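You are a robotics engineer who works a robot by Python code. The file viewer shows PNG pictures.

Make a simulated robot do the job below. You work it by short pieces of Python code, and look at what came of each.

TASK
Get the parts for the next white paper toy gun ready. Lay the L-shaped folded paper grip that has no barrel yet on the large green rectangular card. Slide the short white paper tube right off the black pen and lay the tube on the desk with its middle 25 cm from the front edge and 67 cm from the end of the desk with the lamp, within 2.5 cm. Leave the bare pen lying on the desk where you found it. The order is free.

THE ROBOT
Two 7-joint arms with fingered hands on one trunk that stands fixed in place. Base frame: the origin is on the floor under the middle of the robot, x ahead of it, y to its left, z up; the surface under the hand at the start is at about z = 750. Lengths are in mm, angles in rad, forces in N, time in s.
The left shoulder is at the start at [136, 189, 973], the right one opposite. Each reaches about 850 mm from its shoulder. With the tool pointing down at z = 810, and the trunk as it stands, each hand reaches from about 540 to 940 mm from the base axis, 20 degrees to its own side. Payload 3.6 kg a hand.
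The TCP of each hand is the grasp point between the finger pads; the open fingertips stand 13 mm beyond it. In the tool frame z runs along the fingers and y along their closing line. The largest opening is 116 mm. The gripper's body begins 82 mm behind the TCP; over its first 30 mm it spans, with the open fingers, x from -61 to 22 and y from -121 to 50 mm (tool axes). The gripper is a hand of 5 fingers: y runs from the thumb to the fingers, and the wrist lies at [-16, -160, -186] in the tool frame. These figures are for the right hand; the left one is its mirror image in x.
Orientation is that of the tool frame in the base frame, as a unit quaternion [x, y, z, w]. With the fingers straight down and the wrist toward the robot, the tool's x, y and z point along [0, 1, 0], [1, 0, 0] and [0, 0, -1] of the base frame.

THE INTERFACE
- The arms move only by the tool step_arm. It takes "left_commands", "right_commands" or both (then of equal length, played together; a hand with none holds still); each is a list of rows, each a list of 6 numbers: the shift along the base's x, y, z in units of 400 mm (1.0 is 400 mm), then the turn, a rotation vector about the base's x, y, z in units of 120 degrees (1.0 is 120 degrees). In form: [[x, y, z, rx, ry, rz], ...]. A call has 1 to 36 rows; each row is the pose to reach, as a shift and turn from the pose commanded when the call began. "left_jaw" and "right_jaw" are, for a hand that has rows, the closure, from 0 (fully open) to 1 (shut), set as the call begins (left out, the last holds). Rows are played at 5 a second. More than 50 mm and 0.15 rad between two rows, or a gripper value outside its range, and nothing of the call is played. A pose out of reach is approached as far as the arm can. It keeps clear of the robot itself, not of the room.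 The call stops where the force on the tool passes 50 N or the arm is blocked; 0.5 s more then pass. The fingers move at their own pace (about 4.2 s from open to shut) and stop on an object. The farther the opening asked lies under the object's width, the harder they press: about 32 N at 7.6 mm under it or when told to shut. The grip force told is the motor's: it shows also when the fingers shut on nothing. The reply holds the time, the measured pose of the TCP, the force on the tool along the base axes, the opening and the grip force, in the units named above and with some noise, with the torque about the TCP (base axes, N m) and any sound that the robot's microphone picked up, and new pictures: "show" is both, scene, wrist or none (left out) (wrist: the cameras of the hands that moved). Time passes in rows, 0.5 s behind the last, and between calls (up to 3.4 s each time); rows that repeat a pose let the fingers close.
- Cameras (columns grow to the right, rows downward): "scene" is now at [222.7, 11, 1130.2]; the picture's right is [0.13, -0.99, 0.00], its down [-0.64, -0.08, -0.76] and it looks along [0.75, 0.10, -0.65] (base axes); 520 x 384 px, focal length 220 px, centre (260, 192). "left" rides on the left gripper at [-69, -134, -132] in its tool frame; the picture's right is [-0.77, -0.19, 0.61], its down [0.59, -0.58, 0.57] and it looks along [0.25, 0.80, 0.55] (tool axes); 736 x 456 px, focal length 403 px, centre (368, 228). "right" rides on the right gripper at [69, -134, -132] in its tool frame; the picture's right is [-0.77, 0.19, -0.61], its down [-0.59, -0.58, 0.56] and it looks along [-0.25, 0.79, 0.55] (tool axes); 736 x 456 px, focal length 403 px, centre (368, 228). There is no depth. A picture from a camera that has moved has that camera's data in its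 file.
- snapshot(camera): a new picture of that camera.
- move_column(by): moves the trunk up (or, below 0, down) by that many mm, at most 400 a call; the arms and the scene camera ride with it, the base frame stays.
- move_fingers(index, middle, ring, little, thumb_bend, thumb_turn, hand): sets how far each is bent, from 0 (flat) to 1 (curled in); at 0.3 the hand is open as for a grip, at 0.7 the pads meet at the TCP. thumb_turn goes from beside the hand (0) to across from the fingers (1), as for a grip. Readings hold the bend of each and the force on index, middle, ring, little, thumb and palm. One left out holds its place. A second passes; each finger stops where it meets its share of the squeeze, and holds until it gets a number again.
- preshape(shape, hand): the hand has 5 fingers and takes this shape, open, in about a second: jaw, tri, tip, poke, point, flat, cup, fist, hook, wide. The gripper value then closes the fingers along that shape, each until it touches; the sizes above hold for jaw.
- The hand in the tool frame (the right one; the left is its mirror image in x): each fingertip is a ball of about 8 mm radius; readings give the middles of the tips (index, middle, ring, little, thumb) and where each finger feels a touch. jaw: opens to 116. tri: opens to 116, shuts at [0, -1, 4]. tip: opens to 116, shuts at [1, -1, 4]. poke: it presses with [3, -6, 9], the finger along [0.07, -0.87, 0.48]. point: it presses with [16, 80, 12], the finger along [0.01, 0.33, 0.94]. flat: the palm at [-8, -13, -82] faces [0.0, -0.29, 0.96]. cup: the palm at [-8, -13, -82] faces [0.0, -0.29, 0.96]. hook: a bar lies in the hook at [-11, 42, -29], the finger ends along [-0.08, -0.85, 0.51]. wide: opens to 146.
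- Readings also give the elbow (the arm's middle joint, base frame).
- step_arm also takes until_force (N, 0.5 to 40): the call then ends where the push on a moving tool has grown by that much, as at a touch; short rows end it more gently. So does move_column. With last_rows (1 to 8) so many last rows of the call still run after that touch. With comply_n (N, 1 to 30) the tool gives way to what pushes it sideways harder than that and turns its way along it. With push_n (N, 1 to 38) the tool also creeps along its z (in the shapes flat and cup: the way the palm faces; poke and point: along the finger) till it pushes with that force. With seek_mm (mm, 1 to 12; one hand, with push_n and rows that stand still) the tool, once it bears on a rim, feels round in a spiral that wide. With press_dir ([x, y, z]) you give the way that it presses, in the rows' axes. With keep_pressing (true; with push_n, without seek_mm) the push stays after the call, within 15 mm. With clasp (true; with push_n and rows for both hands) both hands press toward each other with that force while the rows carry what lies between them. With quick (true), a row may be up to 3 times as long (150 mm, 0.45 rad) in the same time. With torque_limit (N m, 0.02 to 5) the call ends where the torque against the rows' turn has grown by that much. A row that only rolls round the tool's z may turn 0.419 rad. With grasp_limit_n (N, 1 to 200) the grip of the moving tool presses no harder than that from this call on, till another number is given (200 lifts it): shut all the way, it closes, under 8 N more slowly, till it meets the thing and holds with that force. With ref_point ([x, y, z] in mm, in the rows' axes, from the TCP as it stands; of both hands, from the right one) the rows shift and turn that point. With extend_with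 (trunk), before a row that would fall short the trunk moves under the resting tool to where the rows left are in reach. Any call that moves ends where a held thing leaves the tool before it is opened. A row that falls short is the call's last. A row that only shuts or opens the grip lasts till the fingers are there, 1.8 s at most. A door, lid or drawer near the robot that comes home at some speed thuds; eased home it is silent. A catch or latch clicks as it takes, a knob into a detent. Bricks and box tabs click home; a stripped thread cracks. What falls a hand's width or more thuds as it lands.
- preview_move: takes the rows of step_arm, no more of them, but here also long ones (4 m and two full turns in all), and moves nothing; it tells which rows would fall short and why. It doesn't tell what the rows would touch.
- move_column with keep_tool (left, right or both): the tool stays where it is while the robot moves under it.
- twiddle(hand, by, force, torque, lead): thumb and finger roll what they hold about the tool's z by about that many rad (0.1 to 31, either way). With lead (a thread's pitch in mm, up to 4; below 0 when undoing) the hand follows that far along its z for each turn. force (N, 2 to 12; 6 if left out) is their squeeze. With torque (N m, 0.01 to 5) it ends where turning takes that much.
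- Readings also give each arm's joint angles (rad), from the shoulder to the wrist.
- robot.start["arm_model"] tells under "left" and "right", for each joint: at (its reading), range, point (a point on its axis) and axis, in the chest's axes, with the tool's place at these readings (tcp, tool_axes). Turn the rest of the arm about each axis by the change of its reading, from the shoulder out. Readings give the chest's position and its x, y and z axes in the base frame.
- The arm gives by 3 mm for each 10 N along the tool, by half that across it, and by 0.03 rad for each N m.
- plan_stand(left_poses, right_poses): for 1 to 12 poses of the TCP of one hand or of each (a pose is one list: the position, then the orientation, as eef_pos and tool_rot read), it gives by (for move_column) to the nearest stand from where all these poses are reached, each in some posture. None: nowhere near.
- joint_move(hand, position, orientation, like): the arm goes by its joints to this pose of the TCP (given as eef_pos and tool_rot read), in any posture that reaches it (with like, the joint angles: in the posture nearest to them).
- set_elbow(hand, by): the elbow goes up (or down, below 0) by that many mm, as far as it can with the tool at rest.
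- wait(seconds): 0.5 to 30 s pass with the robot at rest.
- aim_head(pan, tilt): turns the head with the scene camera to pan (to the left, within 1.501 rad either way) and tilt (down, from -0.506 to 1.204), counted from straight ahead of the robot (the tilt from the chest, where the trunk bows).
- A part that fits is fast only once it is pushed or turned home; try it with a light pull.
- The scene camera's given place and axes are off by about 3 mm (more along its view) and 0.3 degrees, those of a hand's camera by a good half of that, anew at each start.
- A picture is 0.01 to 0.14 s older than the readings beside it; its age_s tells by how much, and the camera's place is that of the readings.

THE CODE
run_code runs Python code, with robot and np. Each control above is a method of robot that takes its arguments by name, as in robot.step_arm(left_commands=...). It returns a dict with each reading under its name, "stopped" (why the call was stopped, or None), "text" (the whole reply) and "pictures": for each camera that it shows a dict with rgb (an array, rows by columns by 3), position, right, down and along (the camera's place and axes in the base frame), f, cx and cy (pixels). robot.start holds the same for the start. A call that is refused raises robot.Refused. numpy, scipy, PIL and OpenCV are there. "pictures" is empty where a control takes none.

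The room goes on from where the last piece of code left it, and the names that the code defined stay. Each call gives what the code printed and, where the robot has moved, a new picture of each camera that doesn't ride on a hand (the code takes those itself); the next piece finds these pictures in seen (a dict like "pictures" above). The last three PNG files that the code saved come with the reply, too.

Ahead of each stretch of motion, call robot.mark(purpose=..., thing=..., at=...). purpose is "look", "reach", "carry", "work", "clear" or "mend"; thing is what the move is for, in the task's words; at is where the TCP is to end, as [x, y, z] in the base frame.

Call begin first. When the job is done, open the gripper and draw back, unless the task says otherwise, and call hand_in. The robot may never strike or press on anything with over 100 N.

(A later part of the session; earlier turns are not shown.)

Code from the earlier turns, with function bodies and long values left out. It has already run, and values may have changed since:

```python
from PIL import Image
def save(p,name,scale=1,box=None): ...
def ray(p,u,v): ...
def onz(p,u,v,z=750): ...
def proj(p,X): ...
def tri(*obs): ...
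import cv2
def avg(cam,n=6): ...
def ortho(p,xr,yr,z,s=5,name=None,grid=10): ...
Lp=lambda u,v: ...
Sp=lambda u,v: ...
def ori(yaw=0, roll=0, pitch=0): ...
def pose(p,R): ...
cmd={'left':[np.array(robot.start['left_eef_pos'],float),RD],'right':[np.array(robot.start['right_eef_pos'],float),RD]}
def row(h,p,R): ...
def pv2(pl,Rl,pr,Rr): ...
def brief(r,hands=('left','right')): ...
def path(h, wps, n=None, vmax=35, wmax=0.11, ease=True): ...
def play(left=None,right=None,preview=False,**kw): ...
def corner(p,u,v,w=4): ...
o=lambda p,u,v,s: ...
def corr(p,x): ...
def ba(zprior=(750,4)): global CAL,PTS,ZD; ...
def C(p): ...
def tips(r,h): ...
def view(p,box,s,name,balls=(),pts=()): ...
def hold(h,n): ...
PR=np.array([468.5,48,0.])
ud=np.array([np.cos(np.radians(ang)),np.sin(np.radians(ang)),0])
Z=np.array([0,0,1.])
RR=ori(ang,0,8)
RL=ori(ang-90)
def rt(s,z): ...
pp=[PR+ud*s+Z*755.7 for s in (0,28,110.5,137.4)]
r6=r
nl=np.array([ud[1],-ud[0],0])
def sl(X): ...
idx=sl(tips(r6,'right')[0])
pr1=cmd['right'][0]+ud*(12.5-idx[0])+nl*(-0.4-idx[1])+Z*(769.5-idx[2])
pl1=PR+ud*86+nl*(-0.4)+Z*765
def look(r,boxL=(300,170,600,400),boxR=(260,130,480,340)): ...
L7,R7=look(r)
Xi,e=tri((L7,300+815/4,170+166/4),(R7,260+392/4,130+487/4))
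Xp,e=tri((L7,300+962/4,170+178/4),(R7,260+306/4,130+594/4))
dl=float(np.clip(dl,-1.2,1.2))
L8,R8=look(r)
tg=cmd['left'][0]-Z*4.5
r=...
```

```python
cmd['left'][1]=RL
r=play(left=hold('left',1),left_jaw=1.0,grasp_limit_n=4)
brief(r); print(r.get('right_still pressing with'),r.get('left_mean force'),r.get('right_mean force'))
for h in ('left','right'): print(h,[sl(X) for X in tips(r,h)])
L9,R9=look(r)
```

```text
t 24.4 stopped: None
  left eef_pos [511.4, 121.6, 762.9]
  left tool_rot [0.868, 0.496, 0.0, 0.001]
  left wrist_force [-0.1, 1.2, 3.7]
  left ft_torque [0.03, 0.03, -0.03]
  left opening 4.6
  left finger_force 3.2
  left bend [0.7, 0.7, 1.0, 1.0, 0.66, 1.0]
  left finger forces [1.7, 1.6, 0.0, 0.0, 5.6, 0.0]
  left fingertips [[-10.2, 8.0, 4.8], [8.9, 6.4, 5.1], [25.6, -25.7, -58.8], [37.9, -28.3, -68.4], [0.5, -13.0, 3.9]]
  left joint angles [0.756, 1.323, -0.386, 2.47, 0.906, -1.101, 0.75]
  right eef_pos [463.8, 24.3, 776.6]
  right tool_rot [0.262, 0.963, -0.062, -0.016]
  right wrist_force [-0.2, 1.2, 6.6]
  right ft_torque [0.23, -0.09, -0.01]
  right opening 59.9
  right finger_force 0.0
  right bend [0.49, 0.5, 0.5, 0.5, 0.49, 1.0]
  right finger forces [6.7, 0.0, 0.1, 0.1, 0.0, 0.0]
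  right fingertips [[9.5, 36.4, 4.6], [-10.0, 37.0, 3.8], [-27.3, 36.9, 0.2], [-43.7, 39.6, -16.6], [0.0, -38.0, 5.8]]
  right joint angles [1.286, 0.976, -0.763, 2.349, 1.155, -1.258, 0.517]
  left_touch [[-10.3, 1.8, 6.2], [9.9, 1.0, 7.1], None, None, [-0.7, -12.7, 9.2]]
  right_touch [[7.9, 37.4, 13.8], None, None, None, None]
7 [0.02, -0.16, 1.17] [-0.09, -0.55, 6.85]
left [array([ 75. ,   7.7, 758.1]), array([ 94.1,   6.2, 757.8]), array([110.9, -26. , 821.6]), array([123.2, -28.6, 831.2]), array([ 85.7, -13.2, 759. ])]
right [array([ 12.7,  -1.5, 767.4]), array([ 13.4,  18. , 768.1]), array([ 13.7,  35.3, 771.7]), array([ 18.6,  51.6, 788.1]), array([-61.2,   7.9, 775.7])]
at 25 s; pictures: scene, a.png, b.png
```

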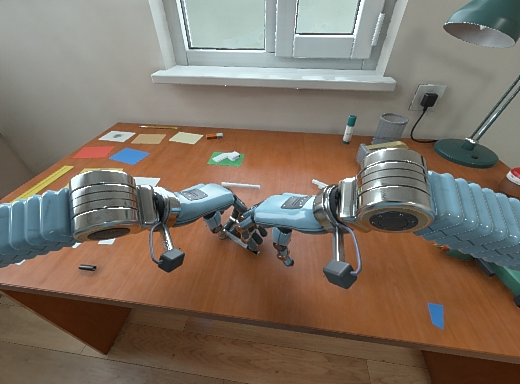

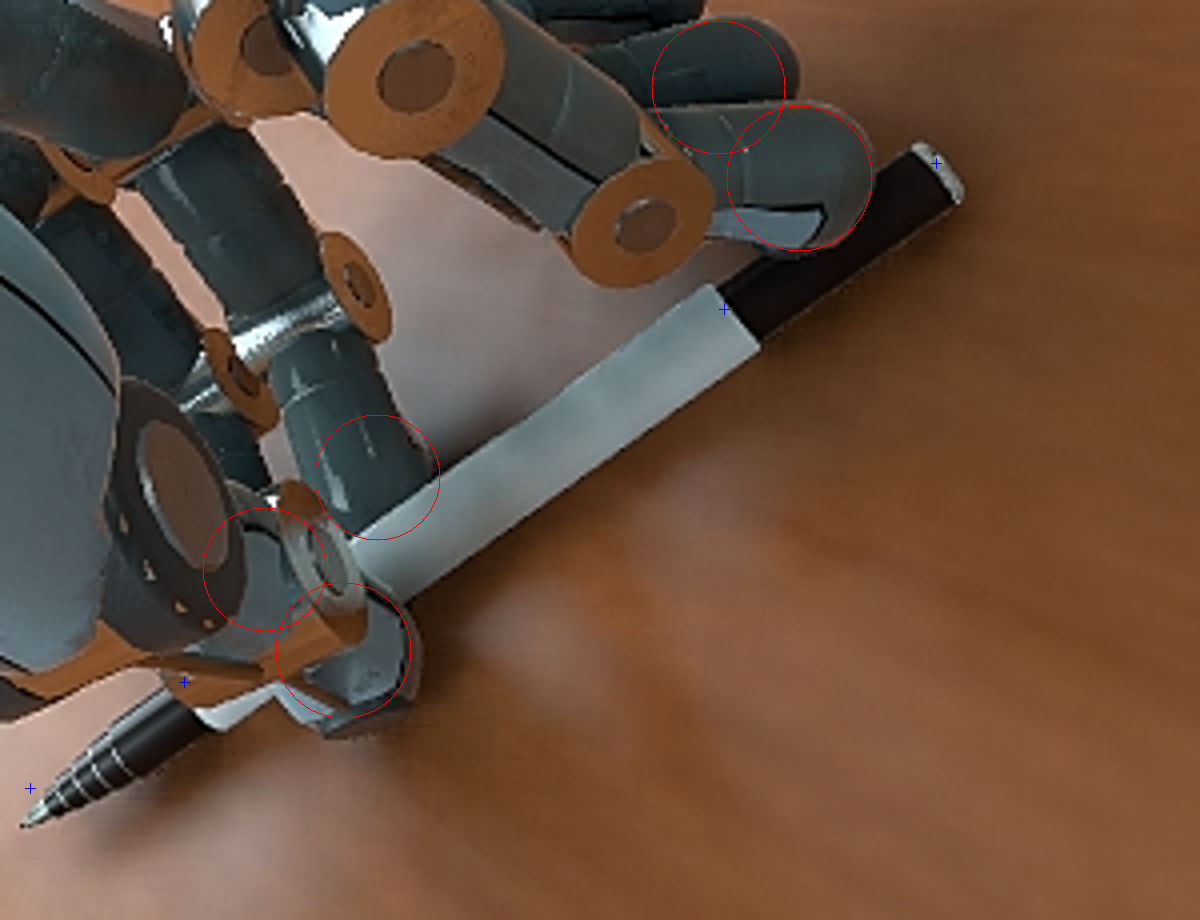

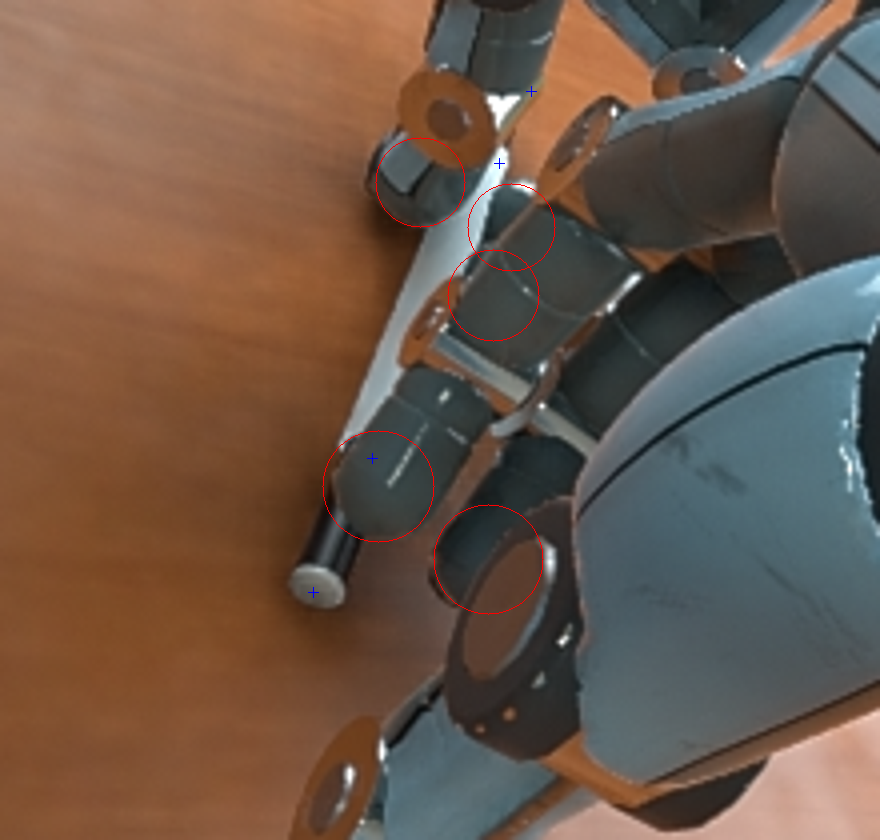

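```python
us=ud-0.033*nl; us/=np.linalg.norm(us)
P0=cmd['left'][0].copy()
robot.mark(purpose='work',thing='short white paper tube',at=(P0+us*122+Z*2).round(0).tolist())
r=play(left=[(P0+us*s+Z*z,RL) for s,z in [(1,1.0),(5,1.4),(10,1.5),(15,1.5),(20,1.5),(25,1.5),(30,1.5)]],until_force=8)
brief(r); print(r.get('right_still pressing with'))
for h in ('left','right'): print(h,[sl(X) for X in tips(r,h)])
L10,R10=look(r,(290,150,620,400))
```

```text
t 26.4 stopped: None
  left eef_pos [525.8, 148.1, 764.7]
  left tool_rot [0.868, 0.496, 0.0, 0.002]
  left wrist_force [-1.4, -2.1, 1.9]
  left ft_torque [0.02, 0.01, 0.0]
  left opening 9.6
  left finger_force 4.3
  left bend [0.7, 0.71, 1.0, 1.0, 0.64, 1.0]
  left finger forces [1.9, 0.5, 0.0, 0.1, 2.2, 0.1]
  left fingertips [[-10.1, 7.4, 5.1], [10.1, 6.2, 4.1], [25.2, -26.1, -60.2], [37.9, -28.3, -68.4], [-1.6, -11.5, 3.0]]
  left joint angles [0.689, 1.401, -0.33, 2.396, 0.993, -0.986, 0.661]
  right eef_pos [463.8, 25.1, 776.2]
  right tool_rot [0.263, 0.963, -0.061, -0.018]
  right wrist_force [0.0, 1.7, 5.5]
  right ft_torque [0.24, -0.05, -0.04]
  right opening 59.3
  right finger_force 0.1
  right bend [0.5, 0.5, 0.5, 0.5, 0.49, 1.0]
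  right finger forces [6.1, 0.0, 0.0, 0.0, 0.0, 0.0]
  right fingertips [[9.3, 37.7, 4.0], [-10.0, 37.0, 3.8], [-27.3, 36.9, 0.2], [-43.7, 39.6, -16.6], [0.0, -38.0, 5.8]]
  right joint angles [1.285, 0.974, -0.764, 2.349, 1.152, -1.257, 0.518]
  left_touch [[-10.0, 0.8, 6.2], [7.7, 0.3, 6.9], None, None, [-0.1, -5.7, 6.9]]
  right_touch [[8.6, 37.7, 12.8], None, None, None, None]
7
left [array([105.2,   6.2, 759.6]), array([125.4,   5. , 760.6]), array([140.7, -27.5, 824.8]), array([153.4, -29.7, 832.9]), array([113.7, -12.7, 761.7])]
right [array([ 14.8,  -1.7, 767.5]), array([ 14.1,  17.6, 767.7]), array([ 14.4,  34.9, 771.2]), array([ 19.1,  51.4, 787.5]), array([-60.6,   7.4, 775.3])]
at 26 s; pictures: scene, a.png, b.png
```

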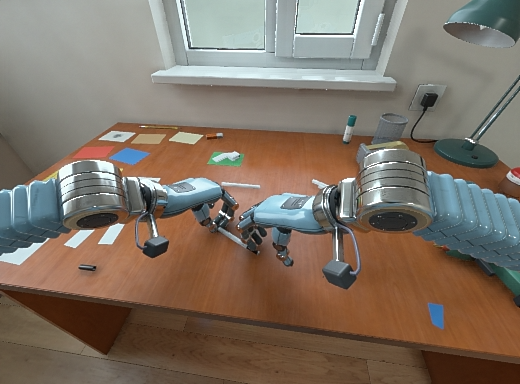

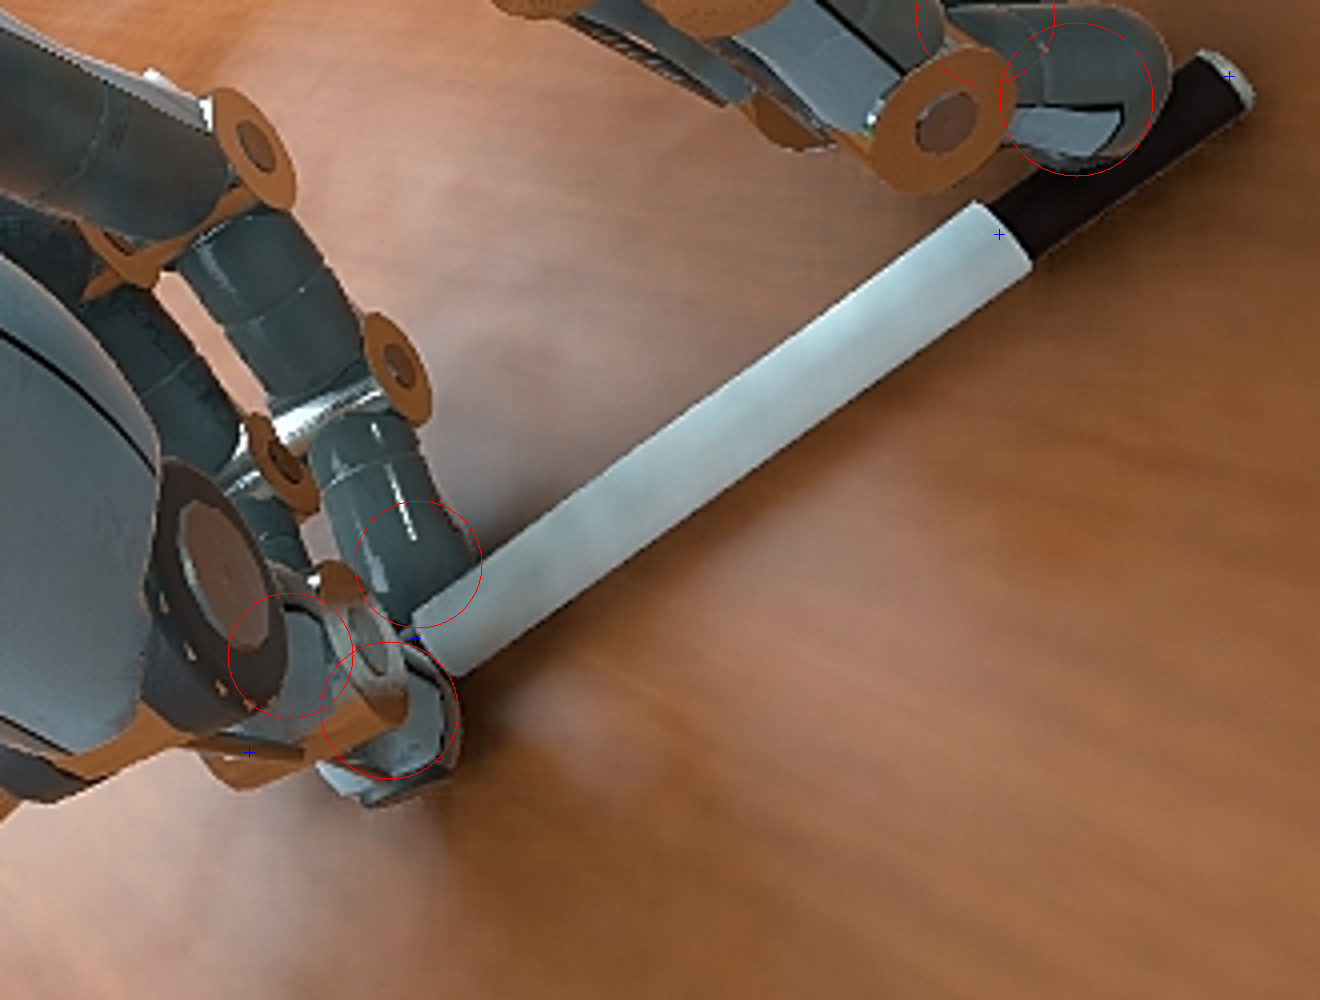

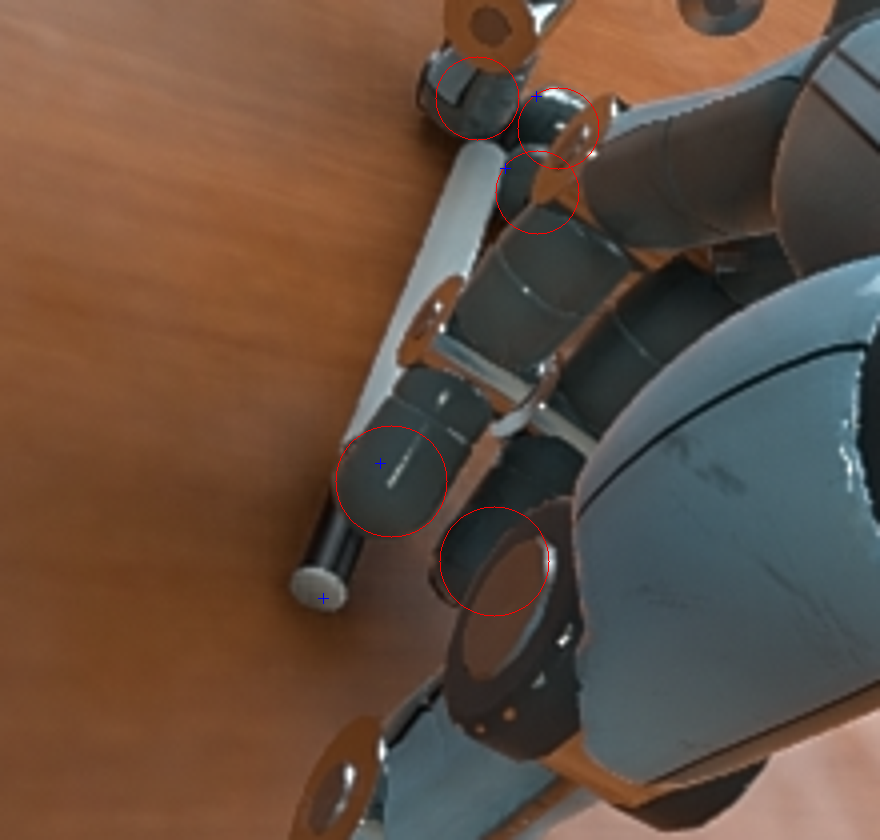

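```python
P1=P0-us*6+Z*0.2+nl*0.8
robot.mark(purpose='mend',thing='short white paper tube',at=P1.round(0).tolist())
c0=cmd['left'][0].copy()
r=play(left=hold('left',3)+[(c0+(P1+Z*1-c0)*f,RL) for f in (0.15,0.5,0.85,1)]+[(P1,RL)],left_jaw=0.80)
brief(r)
r=play(left=hold('left',1),left_jaw=1.0,grasp_limit_n=12)
brief(r); print(r.get('right_still pressing with'),r.get('left_mean force'),r.get('right_mean force'))
for h in ('left','right'): print(h,[sl(X) for X in tips(r,h)])
L11,R11=look(r,(290,150,620,400))
```

```text
t 29.1 stopped: None
  left eef_pos [510.5, 116.2, 762.5]
  left tool_rot [0.868, 0.496, 0.001, 0.002]
  left wrist_force [0.5, 0.9, 3.0]
  left ft_torque [-0.03, -0.02, -0.01]
  left opening 23.1
  left finger_force 0.0
  left bend [0.62, 0.62, 0.95, 0.96, 0.61, 1.0]
  left finger forces [1.8, 0.0, 0.1, 0.0, 0.2, 0.1]
  left fingertips [[-9.8, 19.3, 4.0], [9.0, 18.8, 3.6], [25.8, -27.0, -51.6], [37.0, -29.1, -59.8], [-0.1, -20.0, 4.2]]
  left joint angles [0.77, 1.302, -0.4, 2.478, 0.888, -1.126, 0.764]
  right eef_pos [464.0, 25.1, 776.4]
  right tool_rot [0.26, 0.963, -0.061, -0.017]
  right wrist_force [0.3, 2.1, 9.2]
  right ft_torque [0.3, -0.08, 0.02]
  right opening 59.3
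  right finger_force 0.0
  right bend [0.5, 0.5, 0.5, 0.5, 0.49, 1.0]
  right finger forces [7.9, 0.1, 0.1, 0.0, 0.0, 0.0]
  right fingertips [[8.8, 35.8, 4.3], [-10.0, 37.0, 3.8], [-27.3, 36.9, 0.2], [-43.7, 39.6, -16.6], [0.0, -38.0, 5.8]]
  right joint angles [1.285, 0.974, -0.764, 2.347, 1.155, -1.255, 0.515]
  left_touch [[-13.7, 15.9, 13.3], None, None, None, None]
  right_touch [[8.9, 37.4, 14.0], None, None, None, None]
t 30.9 stopped: None
  left eef_pos [510.3, 116.0, 762.6]
  left tool_rot [0.868, 0.496, 0.0, 0.001]
  left wrist_force [0.2, 1.1, 4.2]
  left ft_torque [-0.02, 0.03, 0.03]
  left opening 5.0
  left finger_force 11.8
  left bend [0.7, 0.7, 0.99, 1.0, 0.66, 1.0]
  left finger forces [4.3, 4.7, 0.0, 0.0, 10.4, 0.0]
  left fingertips [[-10.3, 7.5, 4.6], [9.2, 7.3, 3.7], [24.7, -28.0, -57.8], [37.2, -29.3, -66.6], [-0.2, -12.3, 3.7]]
  left joint angles [0.771, 1.302, -0.4, 2.478, 0.892, -1.127, 0.764]
  right eef_pos [463.7, 25.0, 776.1]
  right tool_rot [0.261, 0.963, -0.063, -0.018]
  right wrist_force [-0.5, 0.1, 7.2]
  right ft_torque [0.25, -0.08, 0.03]
  right opening 59.3
  right finger_force 0.0
  right bend [0.5, 0.5, 0.5, 0.5, 0.49, 1.0]
  right finger forces [7.0, 0.0, 0.1, 0.0, 0.0, 0.1]
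  right fingertips [[8.9, 36.7, 4.8], [-10.0, 37.0, 3.8], [-27.3, 36.9, 0.2], [-43.7, 39.6, -16.6], [0.0, -38.0, 5.8]]
  right joint angles [1.285, 0.974, -0.764, 2.346, 1.155, -1.258, 0.515]
  left_touch [[-9.7, 1.9, 6.1], [7.2, 2.0, 8.2], None, None, [-0.2, -7.6, 7.5]]
  right_touch [[8.7, 37.6, 13.2], None, None, None, None]
7 [-0.39, 0.34, 3.48] [-0.45, 0.51, 6.71]
left [array([ 69.5,   9.1, 758. ]), array([ 89. ,   9. , 758.9]), array([104.6, -26.4, 820.3]), array([117.1, -27.7, 829.1]), array([ 79.6, -10.7, 758.9])]
right [array([ 13.5,  -1.5, 766.6]), array([ 13.9,  17.4, 767.5]), array([ 14.3,  34.7, 771. ]), array([ 19.2,  51.2, 787.3]), array([-60.7,   7.5, 775.3])]
at 31 s; pictures: scene, a.png, b.png
```

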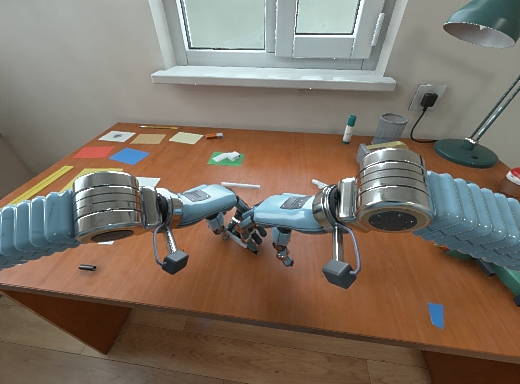

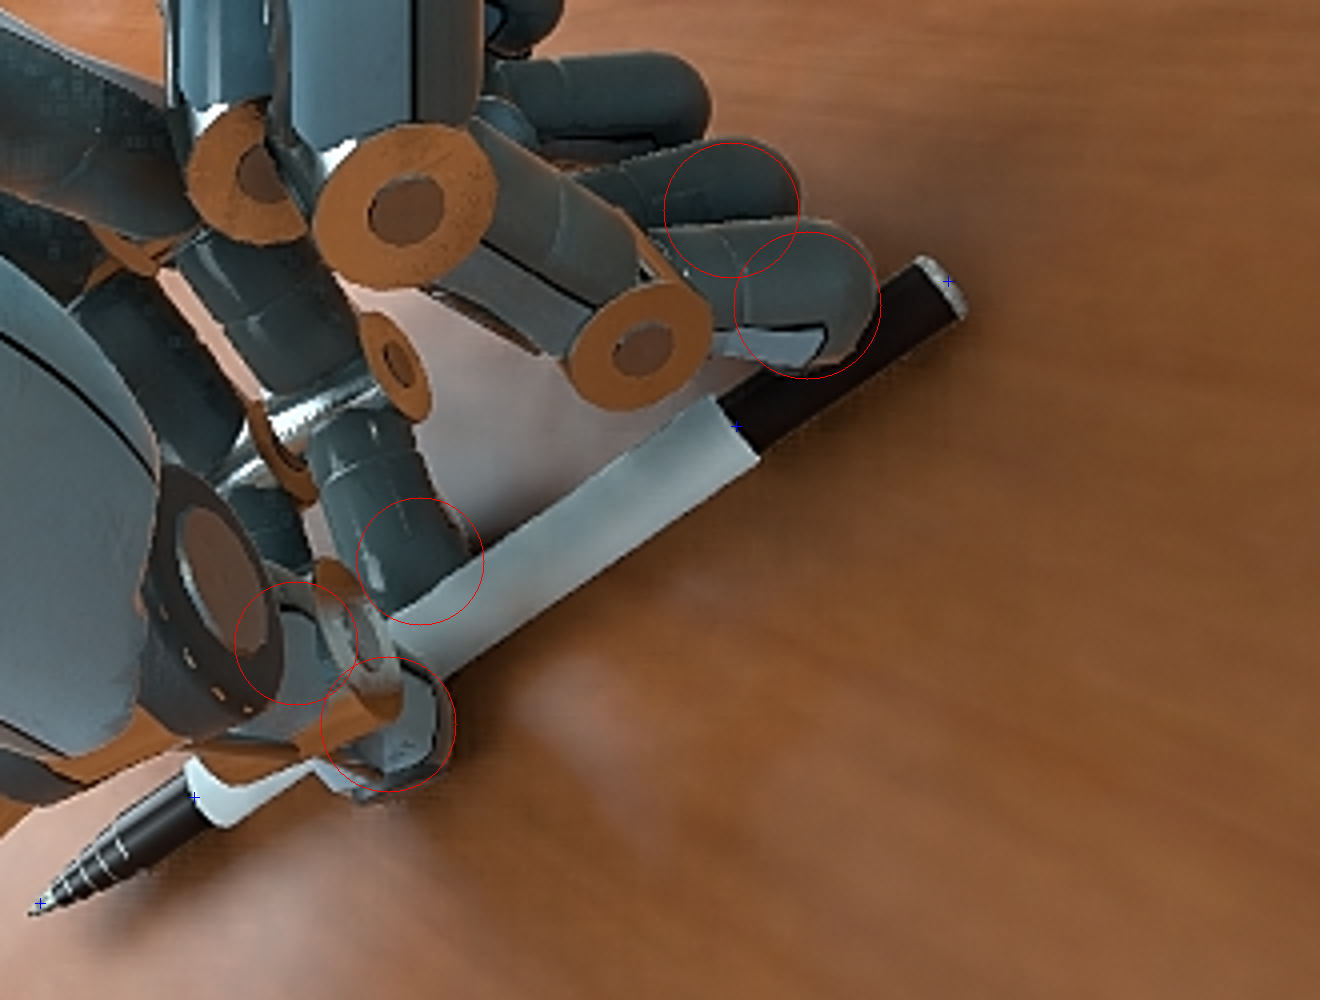

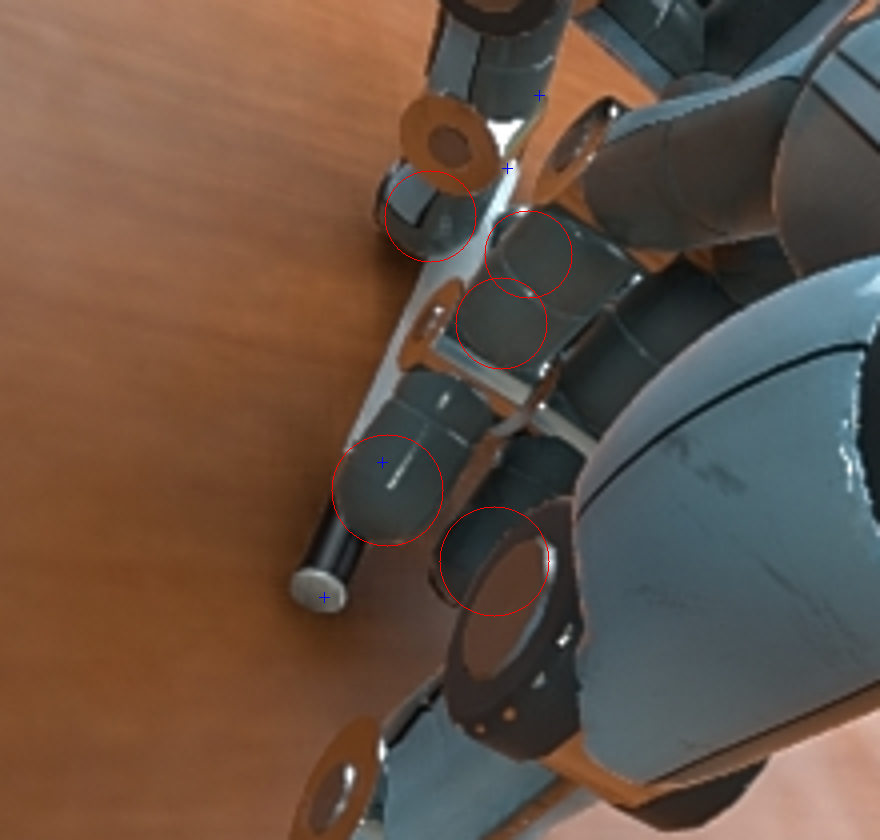

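```python
us=ud-0.008*nl
P2=cmd['left'][0].copy()
robot.mark(purpose='work',thing='short white paper tube',at=(P2+us*122+Z*2).round(0).tolist())
r=play(left=[(P2+us*s+Z*z,RL) for s,z in [(0.3,1.4),(2.5,1.8),(5.5,1.9),(8.5,2),(11,2)]],until_force=10)
brief(r); print(r.get('right_still pressing with'))
for h in ('left','right'): print(h,[sl(X) for X in tips(r,h)])
L12,R12=look(r,(290,150,620,400))
```

```text
t 32.4 stopped: None
  left eef_pos [514.9, 125.1, 766.7]
  left tool_rot [0.869, 0.495, -0.001, 0.003]
  left wrist_force [-0.9, -3.5, 3.4]
  left ft_torque [-0.03, 0.03, -0.01]
  left opening 9.4
  left finger_force 5.2
  left bend [0.71, 0.7, 1.0, 1.0, 0.65, 1.0]
  left finger forces [1.1, 2.5, 0.0, 0.1, 3.7, 0.0]
  left fingertips [[-8.1, 5.9, 3.5], [9.2, 7.3, 3.7], [26.5, -25.8, -61.9], [37.0, -28.6, -69.3], [-0.8, -11.6, 1.4]]
  left joint angles [0.752, 1.333, -0.374, 2.454, 0.929, -1.086, 0.735]
  right eef_pos [463.7, 24.8, 776.5]
  right tool_rot [0.261, 0.963, -0.063, -0.017]
  right wrist_force [0.1, -0.1, 8.1]
  right ft_torque [0.26, -0.11, -0.03]
  right opening 59.8
  right finger_force 0.1
  right bend [0.5, 0.5, 0.5, 0.5, 0.49, 1.0]
  right finger forces [7.4, 0.0, 0.1, 0.0, 0.1, 0.0]
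  right fingertips [[8.9, 36.7, 4.8], [-10.0, 37.0, 3.8], [-27.3, 36.9, 0.2], [-43.7, 39.6, -16.6], [0.0, -38.0, 5.8]]
  right joint angles [1.286, 0.972, -0.764, 2.346, 1.154, -1.258, 0.517]
  left_touch [[-10.8, 1.3, 10.5], [5.7, 1.4, 10.8], None, None, [-0.1, -6.8, 8.0]]
  right_touch [[9.2, 37.4, 12.8], None, None, None, None]
7
left [array([ 81.8,   6.9, 763.3]), array([ 99.1,   8.4, 763. ]), array([116.9, -24.9, 828.4]), array([127.4, -27.7, 835.7]), array([ 89.2, -10.6, 765.3])]
right [array([ 13.3,  -1.3, 767. ]), array([ 13.8,  17.6, 767.9]), array([ 14.2,  34.9, 771.5]), array([ 19. ,  51.2, 787.8]), array([-60.9,   7.6, 775.7])]
at 32 s; pictures: scene, a.png, b.png
```

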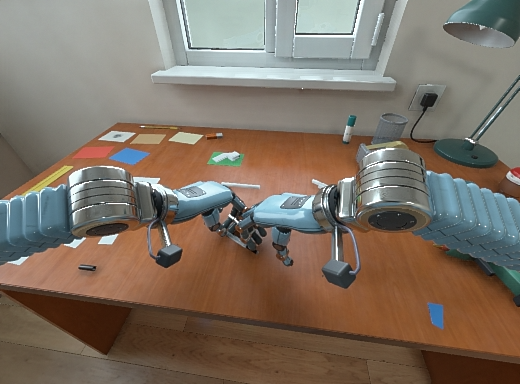

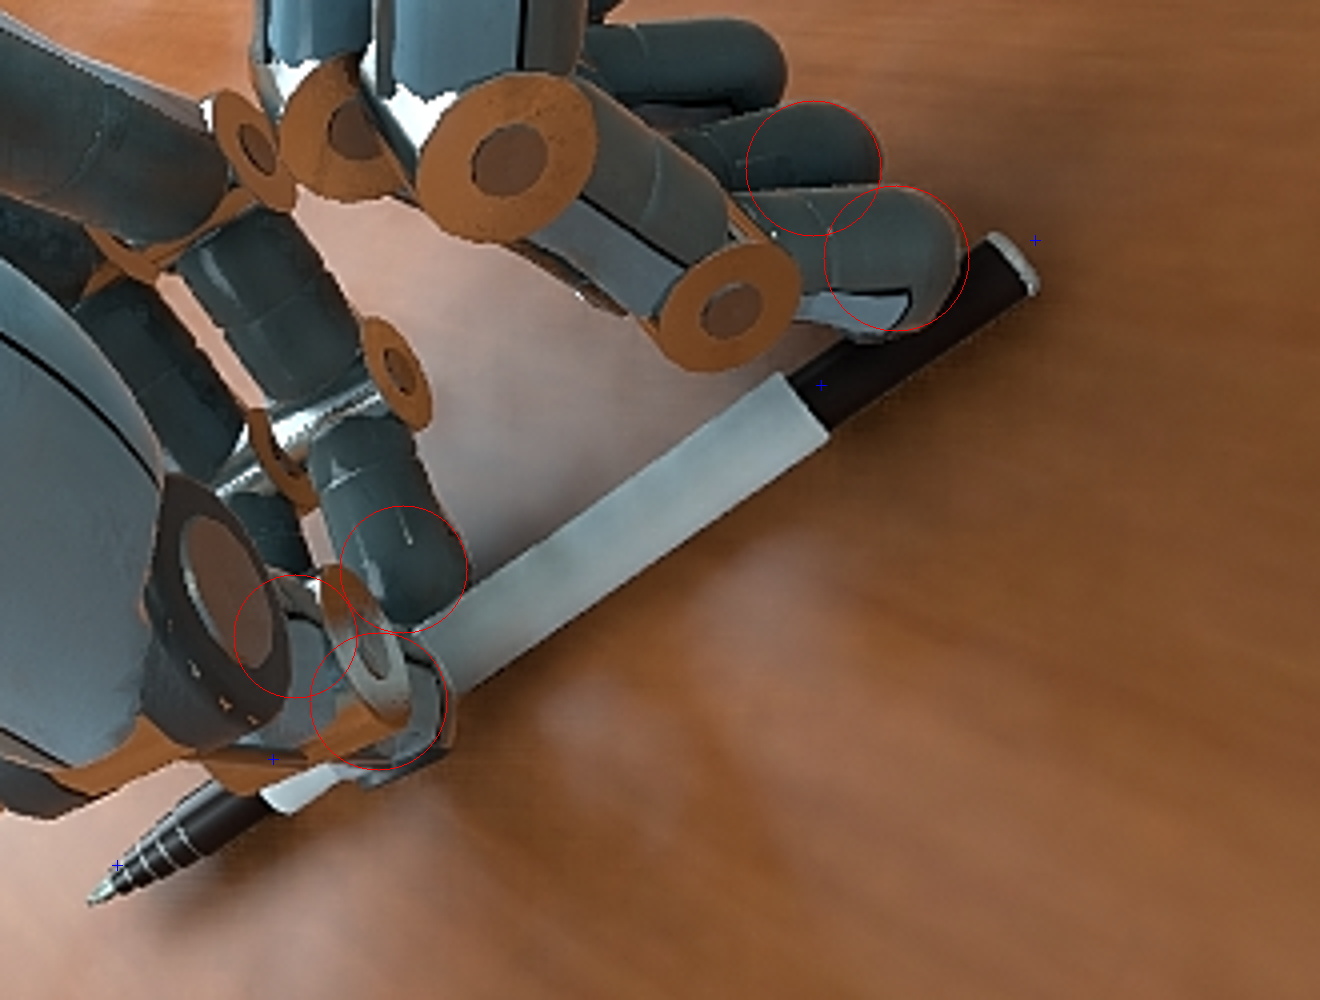

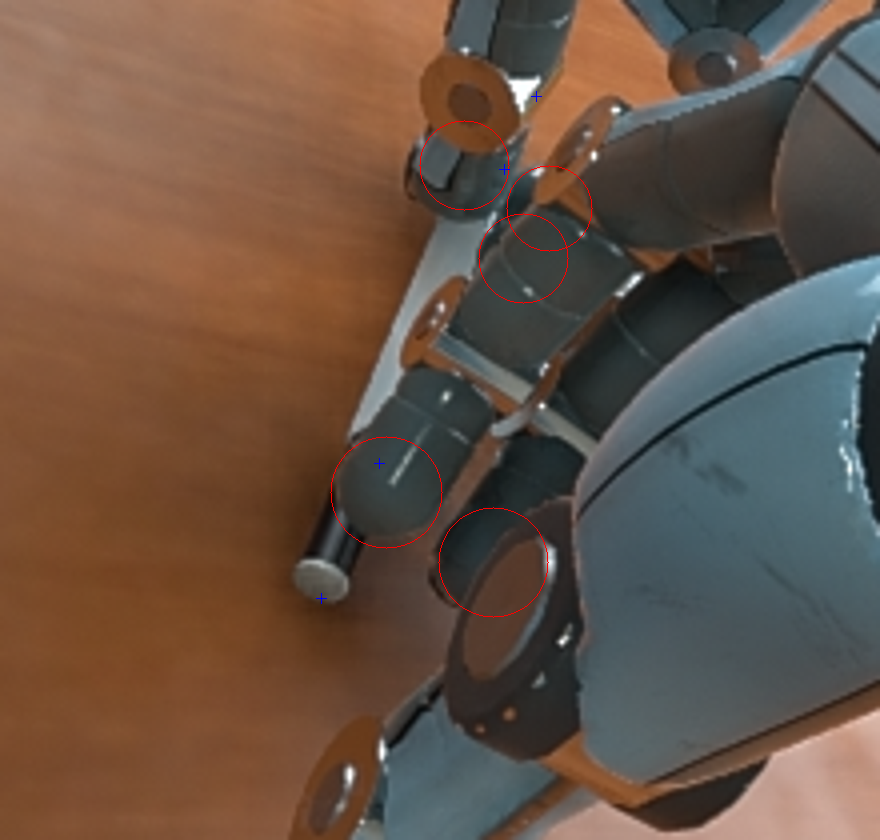

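```python
def prof(p,z=756.5,lat=-1):
    s=np.arange(-10,160,.125); l=np.arange(-14,14,.125)
    Sg,Lg=np.meshgrid(s,l); P=PR+Sg[...,None]*ud+Lg[...,None]*nl+Z*z-p['position']
    a=P@p['along']; u=p['cx']+p['f']*(P@p['right'])/a-0.5; v=p['cy']+p['f']*(P@p['down'])/a-0.5
    im=cv2.remap(np.asarray(p['rgb']).astype(np.float32),u.astype(np.float32),v.astype(np.float32),cv2.INTER_CUBIC).clip(0,255).astype(np.uint8)
    for k in range(0,160,10): cv2.line(im,(int((k+10)*8),0),(int((k+10)*8),25),(255,255,0),1); cv2.putText(im,str(k),(int((k+10)*8)+2,20),0,.4,(255,255,0),1)
    return im
Image.fromarray(np.vstack([prof(p) for p in (L7,L8,L9,L10,L11,L12)])).save('a.png')
Image.fromarray(np.hstack([cv2.resize(np.asarray(p['rgb'])[200:300,320:390].astype(np.uint8),None,fx=4,fy=4,interpolation=cv2.INTER_CUBIC) for p in (R7,R8,R9,R10,R11,R12)])).save('b.png')
S12=avg('scene',3);S12['cam']='scene';view(C(S12),(195,185,305,275),10,'c.png')
```

```text
at 32 s; pictures: a.png, b.png, c.png
```

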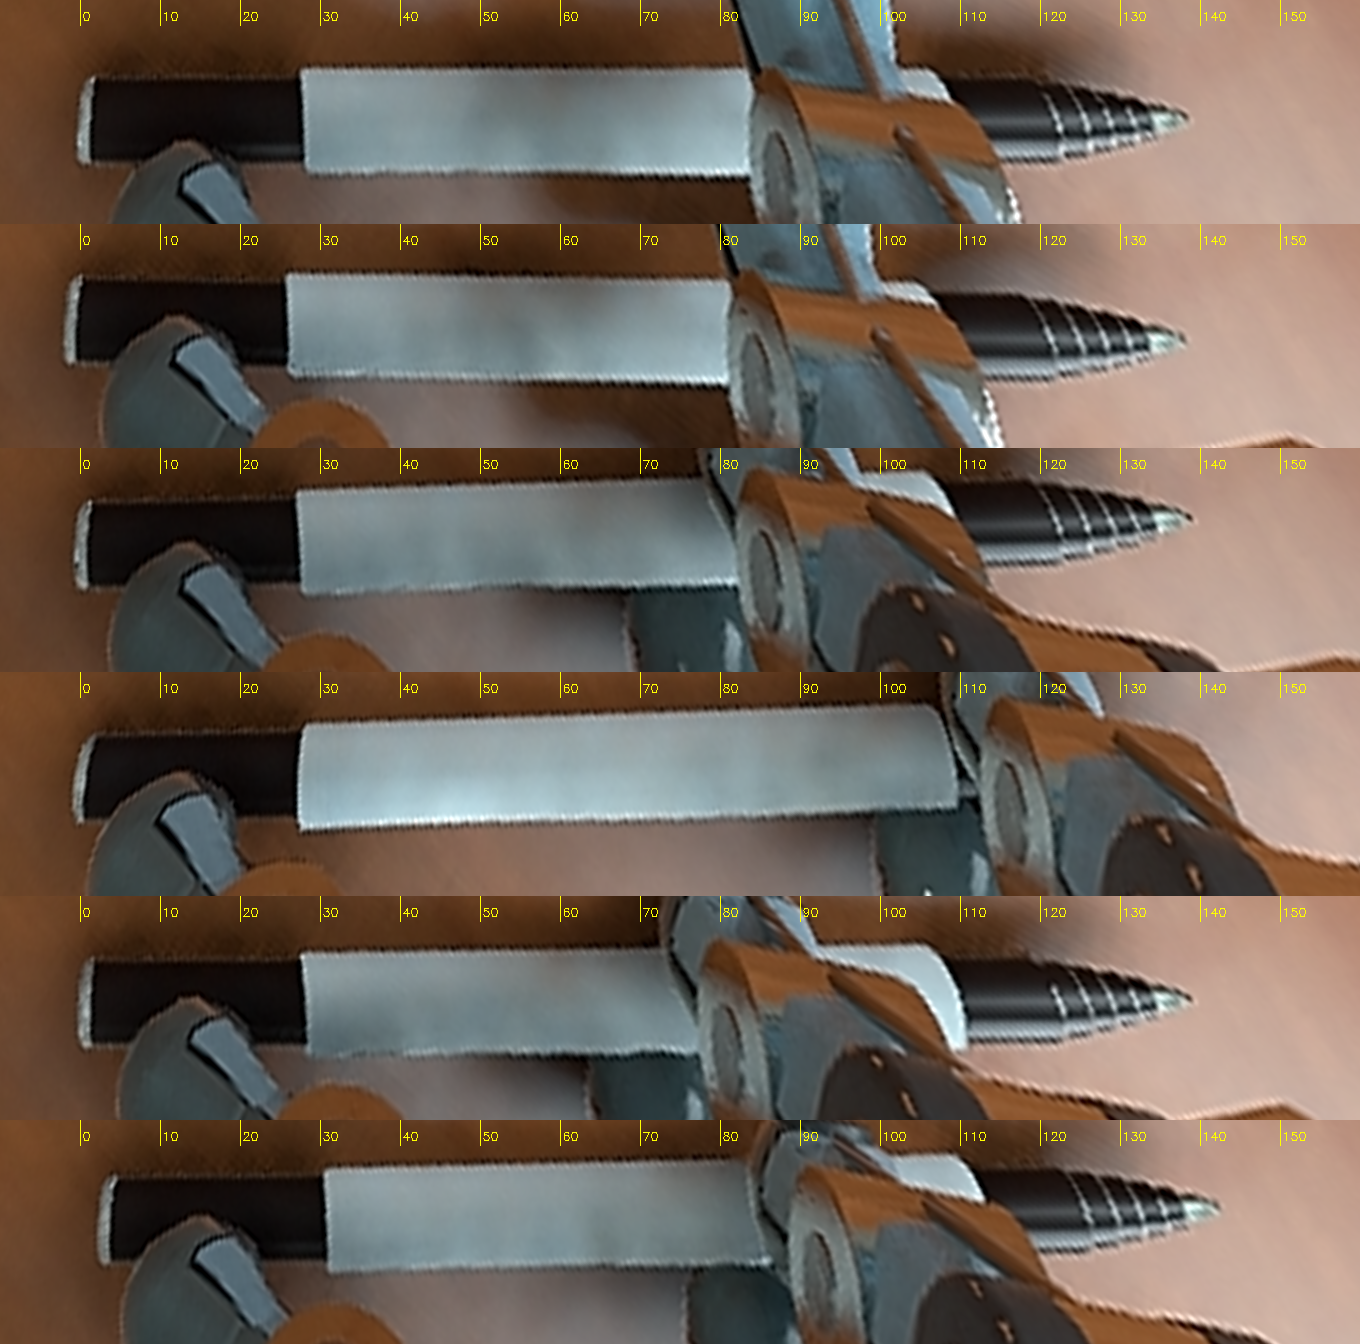

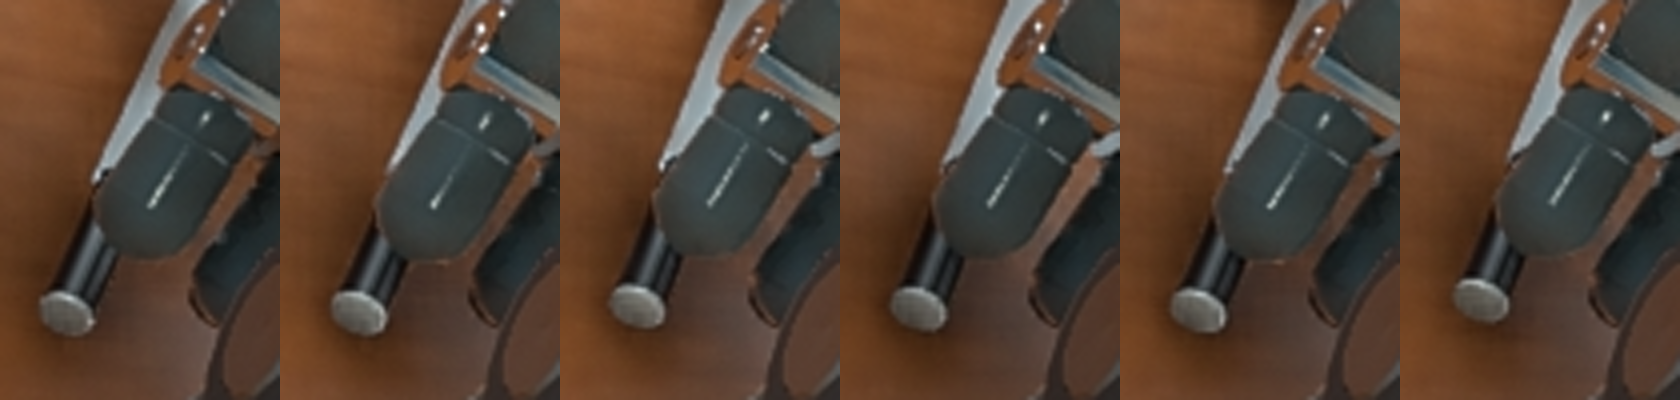

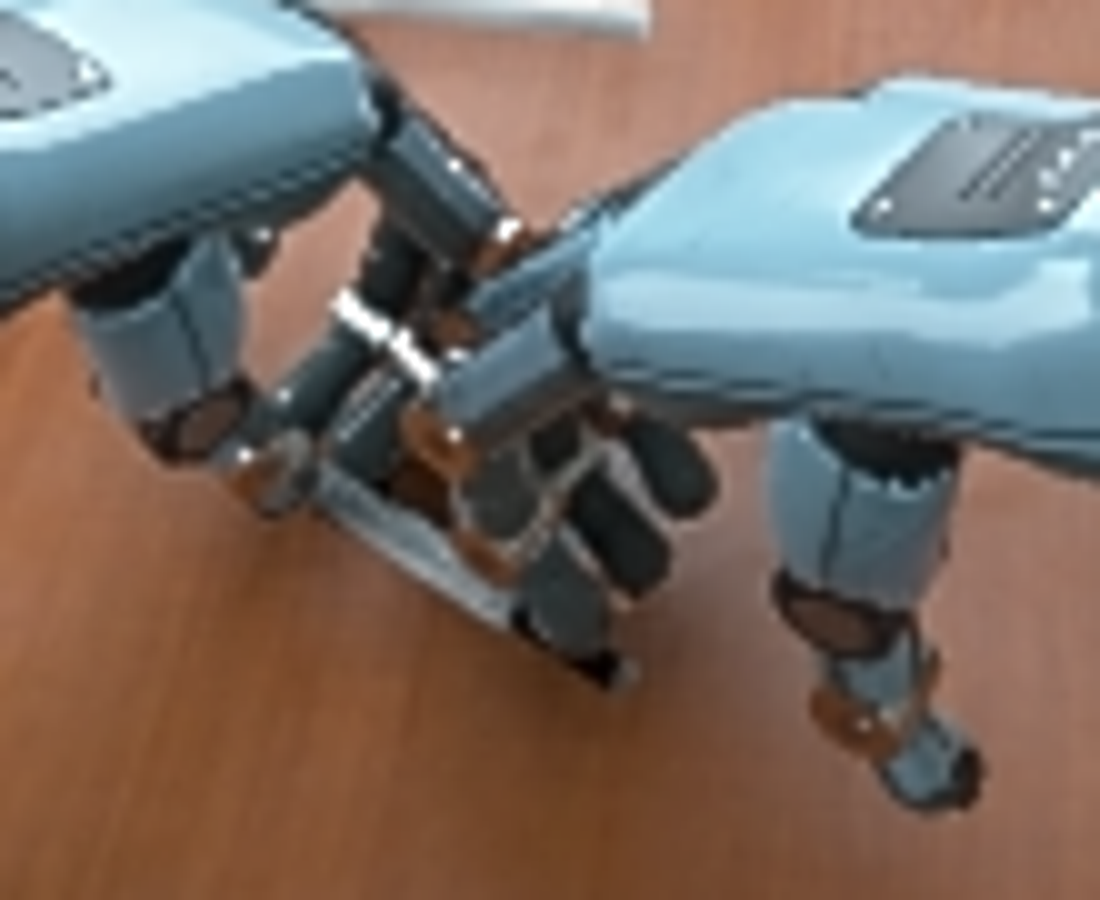

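```python
SPH=np.array([[-16,-160,-186,55],[-16,-119,-149,42],[73,-146,-140,28],[45,-132,-145,12],[0,-80,-120,26],[-35,-80,-120,26],[2,-40,-108,22],[-38,-40,-108,22],[4,0,-98,20],[-40,0,-98,20],[-18,-20,-105,22],[8,28,-82,14],[-45,20,-85,14],[9,55,-45,12],[-28,52,-45,12],[9,42,-15,10],[0,-60,-80,20],[0,-50,-48,16],[0,-30,-18,13]],float)
def sph(h,p,R):
    s=SPH.copy()
    if h=='left': s[:,0]*=-1
    return np.array(p)+R.apply(s[:,:3]),s[:,3]
def gap(l,r_):
    a,ra=sph('left',*l);b,rb=sph('right',*r_)
    d=np.linalg.norm(a[:,None]-b[None],axis=-1)-ra[:,None]-rb[None]
    i=np.unravel_index(d.argmin(),d.shape); return round(float(d.min()),1),tuple(map(int,i))
print('now',gap(cmd['left'],cmd['right']))
def uv(a): return np.array([np.cos(np.radians(a)),np.sin(np.radians(a)),0])
for c in ([540,100,810],[590,90,810]):
  for yw in (-30,-15,0):
    for pl_,pr_ in ((-25,20),(20,-25),(-15,30),(30,-15)):
        u=uv(yw+90);pL=np.array(c,float);pR=pL-u*74
        A=(pL,ori(yw,0,pl_));B=(pR,ori(yw,0,pr_))
        t=robot.preview_move(left_commands=[row('left',*A),row('left',*A),row('left',pL+u*125,A[1])],right_commands=[row('right',pR-u*50,B[1]),row('right',*B),row('right',*B)])['text']
        print(c,yw,pl_,pr_,gap(A,B),' / '.join(l[:130] for l in t.split('\n') if 'fingertips' not in l))
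```

```text
now (26.8, (13, 14))
[540, 100, 810] -30 -25 20 (31.4, (8, 16)) every row is in reach
[540, 100, 810] -30 20 -25 (31.4, (16, 8)) right hand would fall short: row 1, 2, 3 (row 1: joint 4, 6 at its end (1 is at the shoulder); short by 40.0 mm and 1.292 rad; the
[540, 100, 810] -30 -15 30 (31.4, (8, 16)) every row is in reach
[540, 100, 810] -30 30 -15 (31.4, (16, 8)) right hand would fall short: row 1 (row 1: joint 4, 6 at its end (1 is at the shoulder); short by 37.0 mm and 1.152 rad; the last 
[540, 100, 810] -15 -25 20 (31.4, (8, 16)) left hand would fall short: row 1, 2, 3 (row 1: joint 4 at its end (1 is at the shoulder); short by 44.0 mm and 0.384 rad; another
[540, 100, 810] -15 20 -25 (31.4, (16, 8)) right hand would fall short: row 1, 2, 3 (row 1: joint 4 at its end (1 is at the shoulder); short by 55.0 mm and 1.047 rad; anothe
[540, 100, 810] -15 -15 30 (31.4, (8, 16)) left hand would fall short: row 1, 2, 3 (row 1: joint 4 at its end (1 is at the shoulder); short by 35.0 mm and 0.227 rad; another
[540, 100, 810] -15 30 -15 (31.4, (16, 8)) right hand would fall short: row 1 (row 1: joint 4, 6 at its end (1 is at the shoulder); short by 47.0 mm and 0.873 rad; another p
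[540, 100, 810] 0 -25 20 (31.4, (8, 16)) left hand would fall short: row 1, 2, 3 (row 1: joint 4 at its end (1 is at the shoulder); short by 48.0 mm and 0.559 rad; the las
[540, 100, 810] 0 20 -25 (31.4, (16, 8)) right hand would fall short: row 1, 2, 3 (row 1: joint 4 at its end (1 is at the shoulder); short by 60.0 mm and 0.716 rad; anothe
[540, 100, 810] 0 -15 30 (31.4, (8, 16)) left hand would fall short: row 1, 2, 3 (row 1: joint 4 at its end (1 is at the shoulder); short by 43.0 mm and 0.436 rad; another
[540, 100, 810] 0 30 -15 (31.4, (16, 8)) every row is in reach
[590, 90, 810] -30 -25 20 (31.4, (8, 16)) every row is in reach
[590, 90, 810] -30 20 -25 (31.4, (16, 8)) right hand would fall short: row 1 (row 1: joint 4, 6 at its end (1 is at the shoulder); short by 59.0 mm and 1.152 rad; the last 
[590, 90, 810] -30 -15 30 (31.4, (8, 16)) every row is in reach
[590, 90, 810] -30 30 -15 (31.4, (16, 8)) every row is in reach
[590, 90, 810] -15 -25 20 (31.4, (8, 16)) every row is in reach
[590, 90, 810] -15 20 -25 (31.4, (16, 8)) right hand would fall short: row 1 (row 1: the arm would meet the robot's body; short by 62.0 mm and 0.75 rad; another posture of 
[590, 90, 810] -15 -15 30 (31.4, (8, 16)) every row is in reach
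[590, 90, 810] -15 30 -15 (31.4, (16, 8)) every row is in reach
[590, 90, 810] 0 -25 20 (31.4, (8, 16)) every row is in reach
[590, 90, 810] 0 20 -25 (31.4, (16, 8)) every row is in reach
[590, 90, 810] 0 -15 30 (31.4, (8, 16)) every row is in reach
[590, 90, 810] 0 30 -15 (31.4, (16, 8)) every row is in reach
at 32 s; pictures: scene
```

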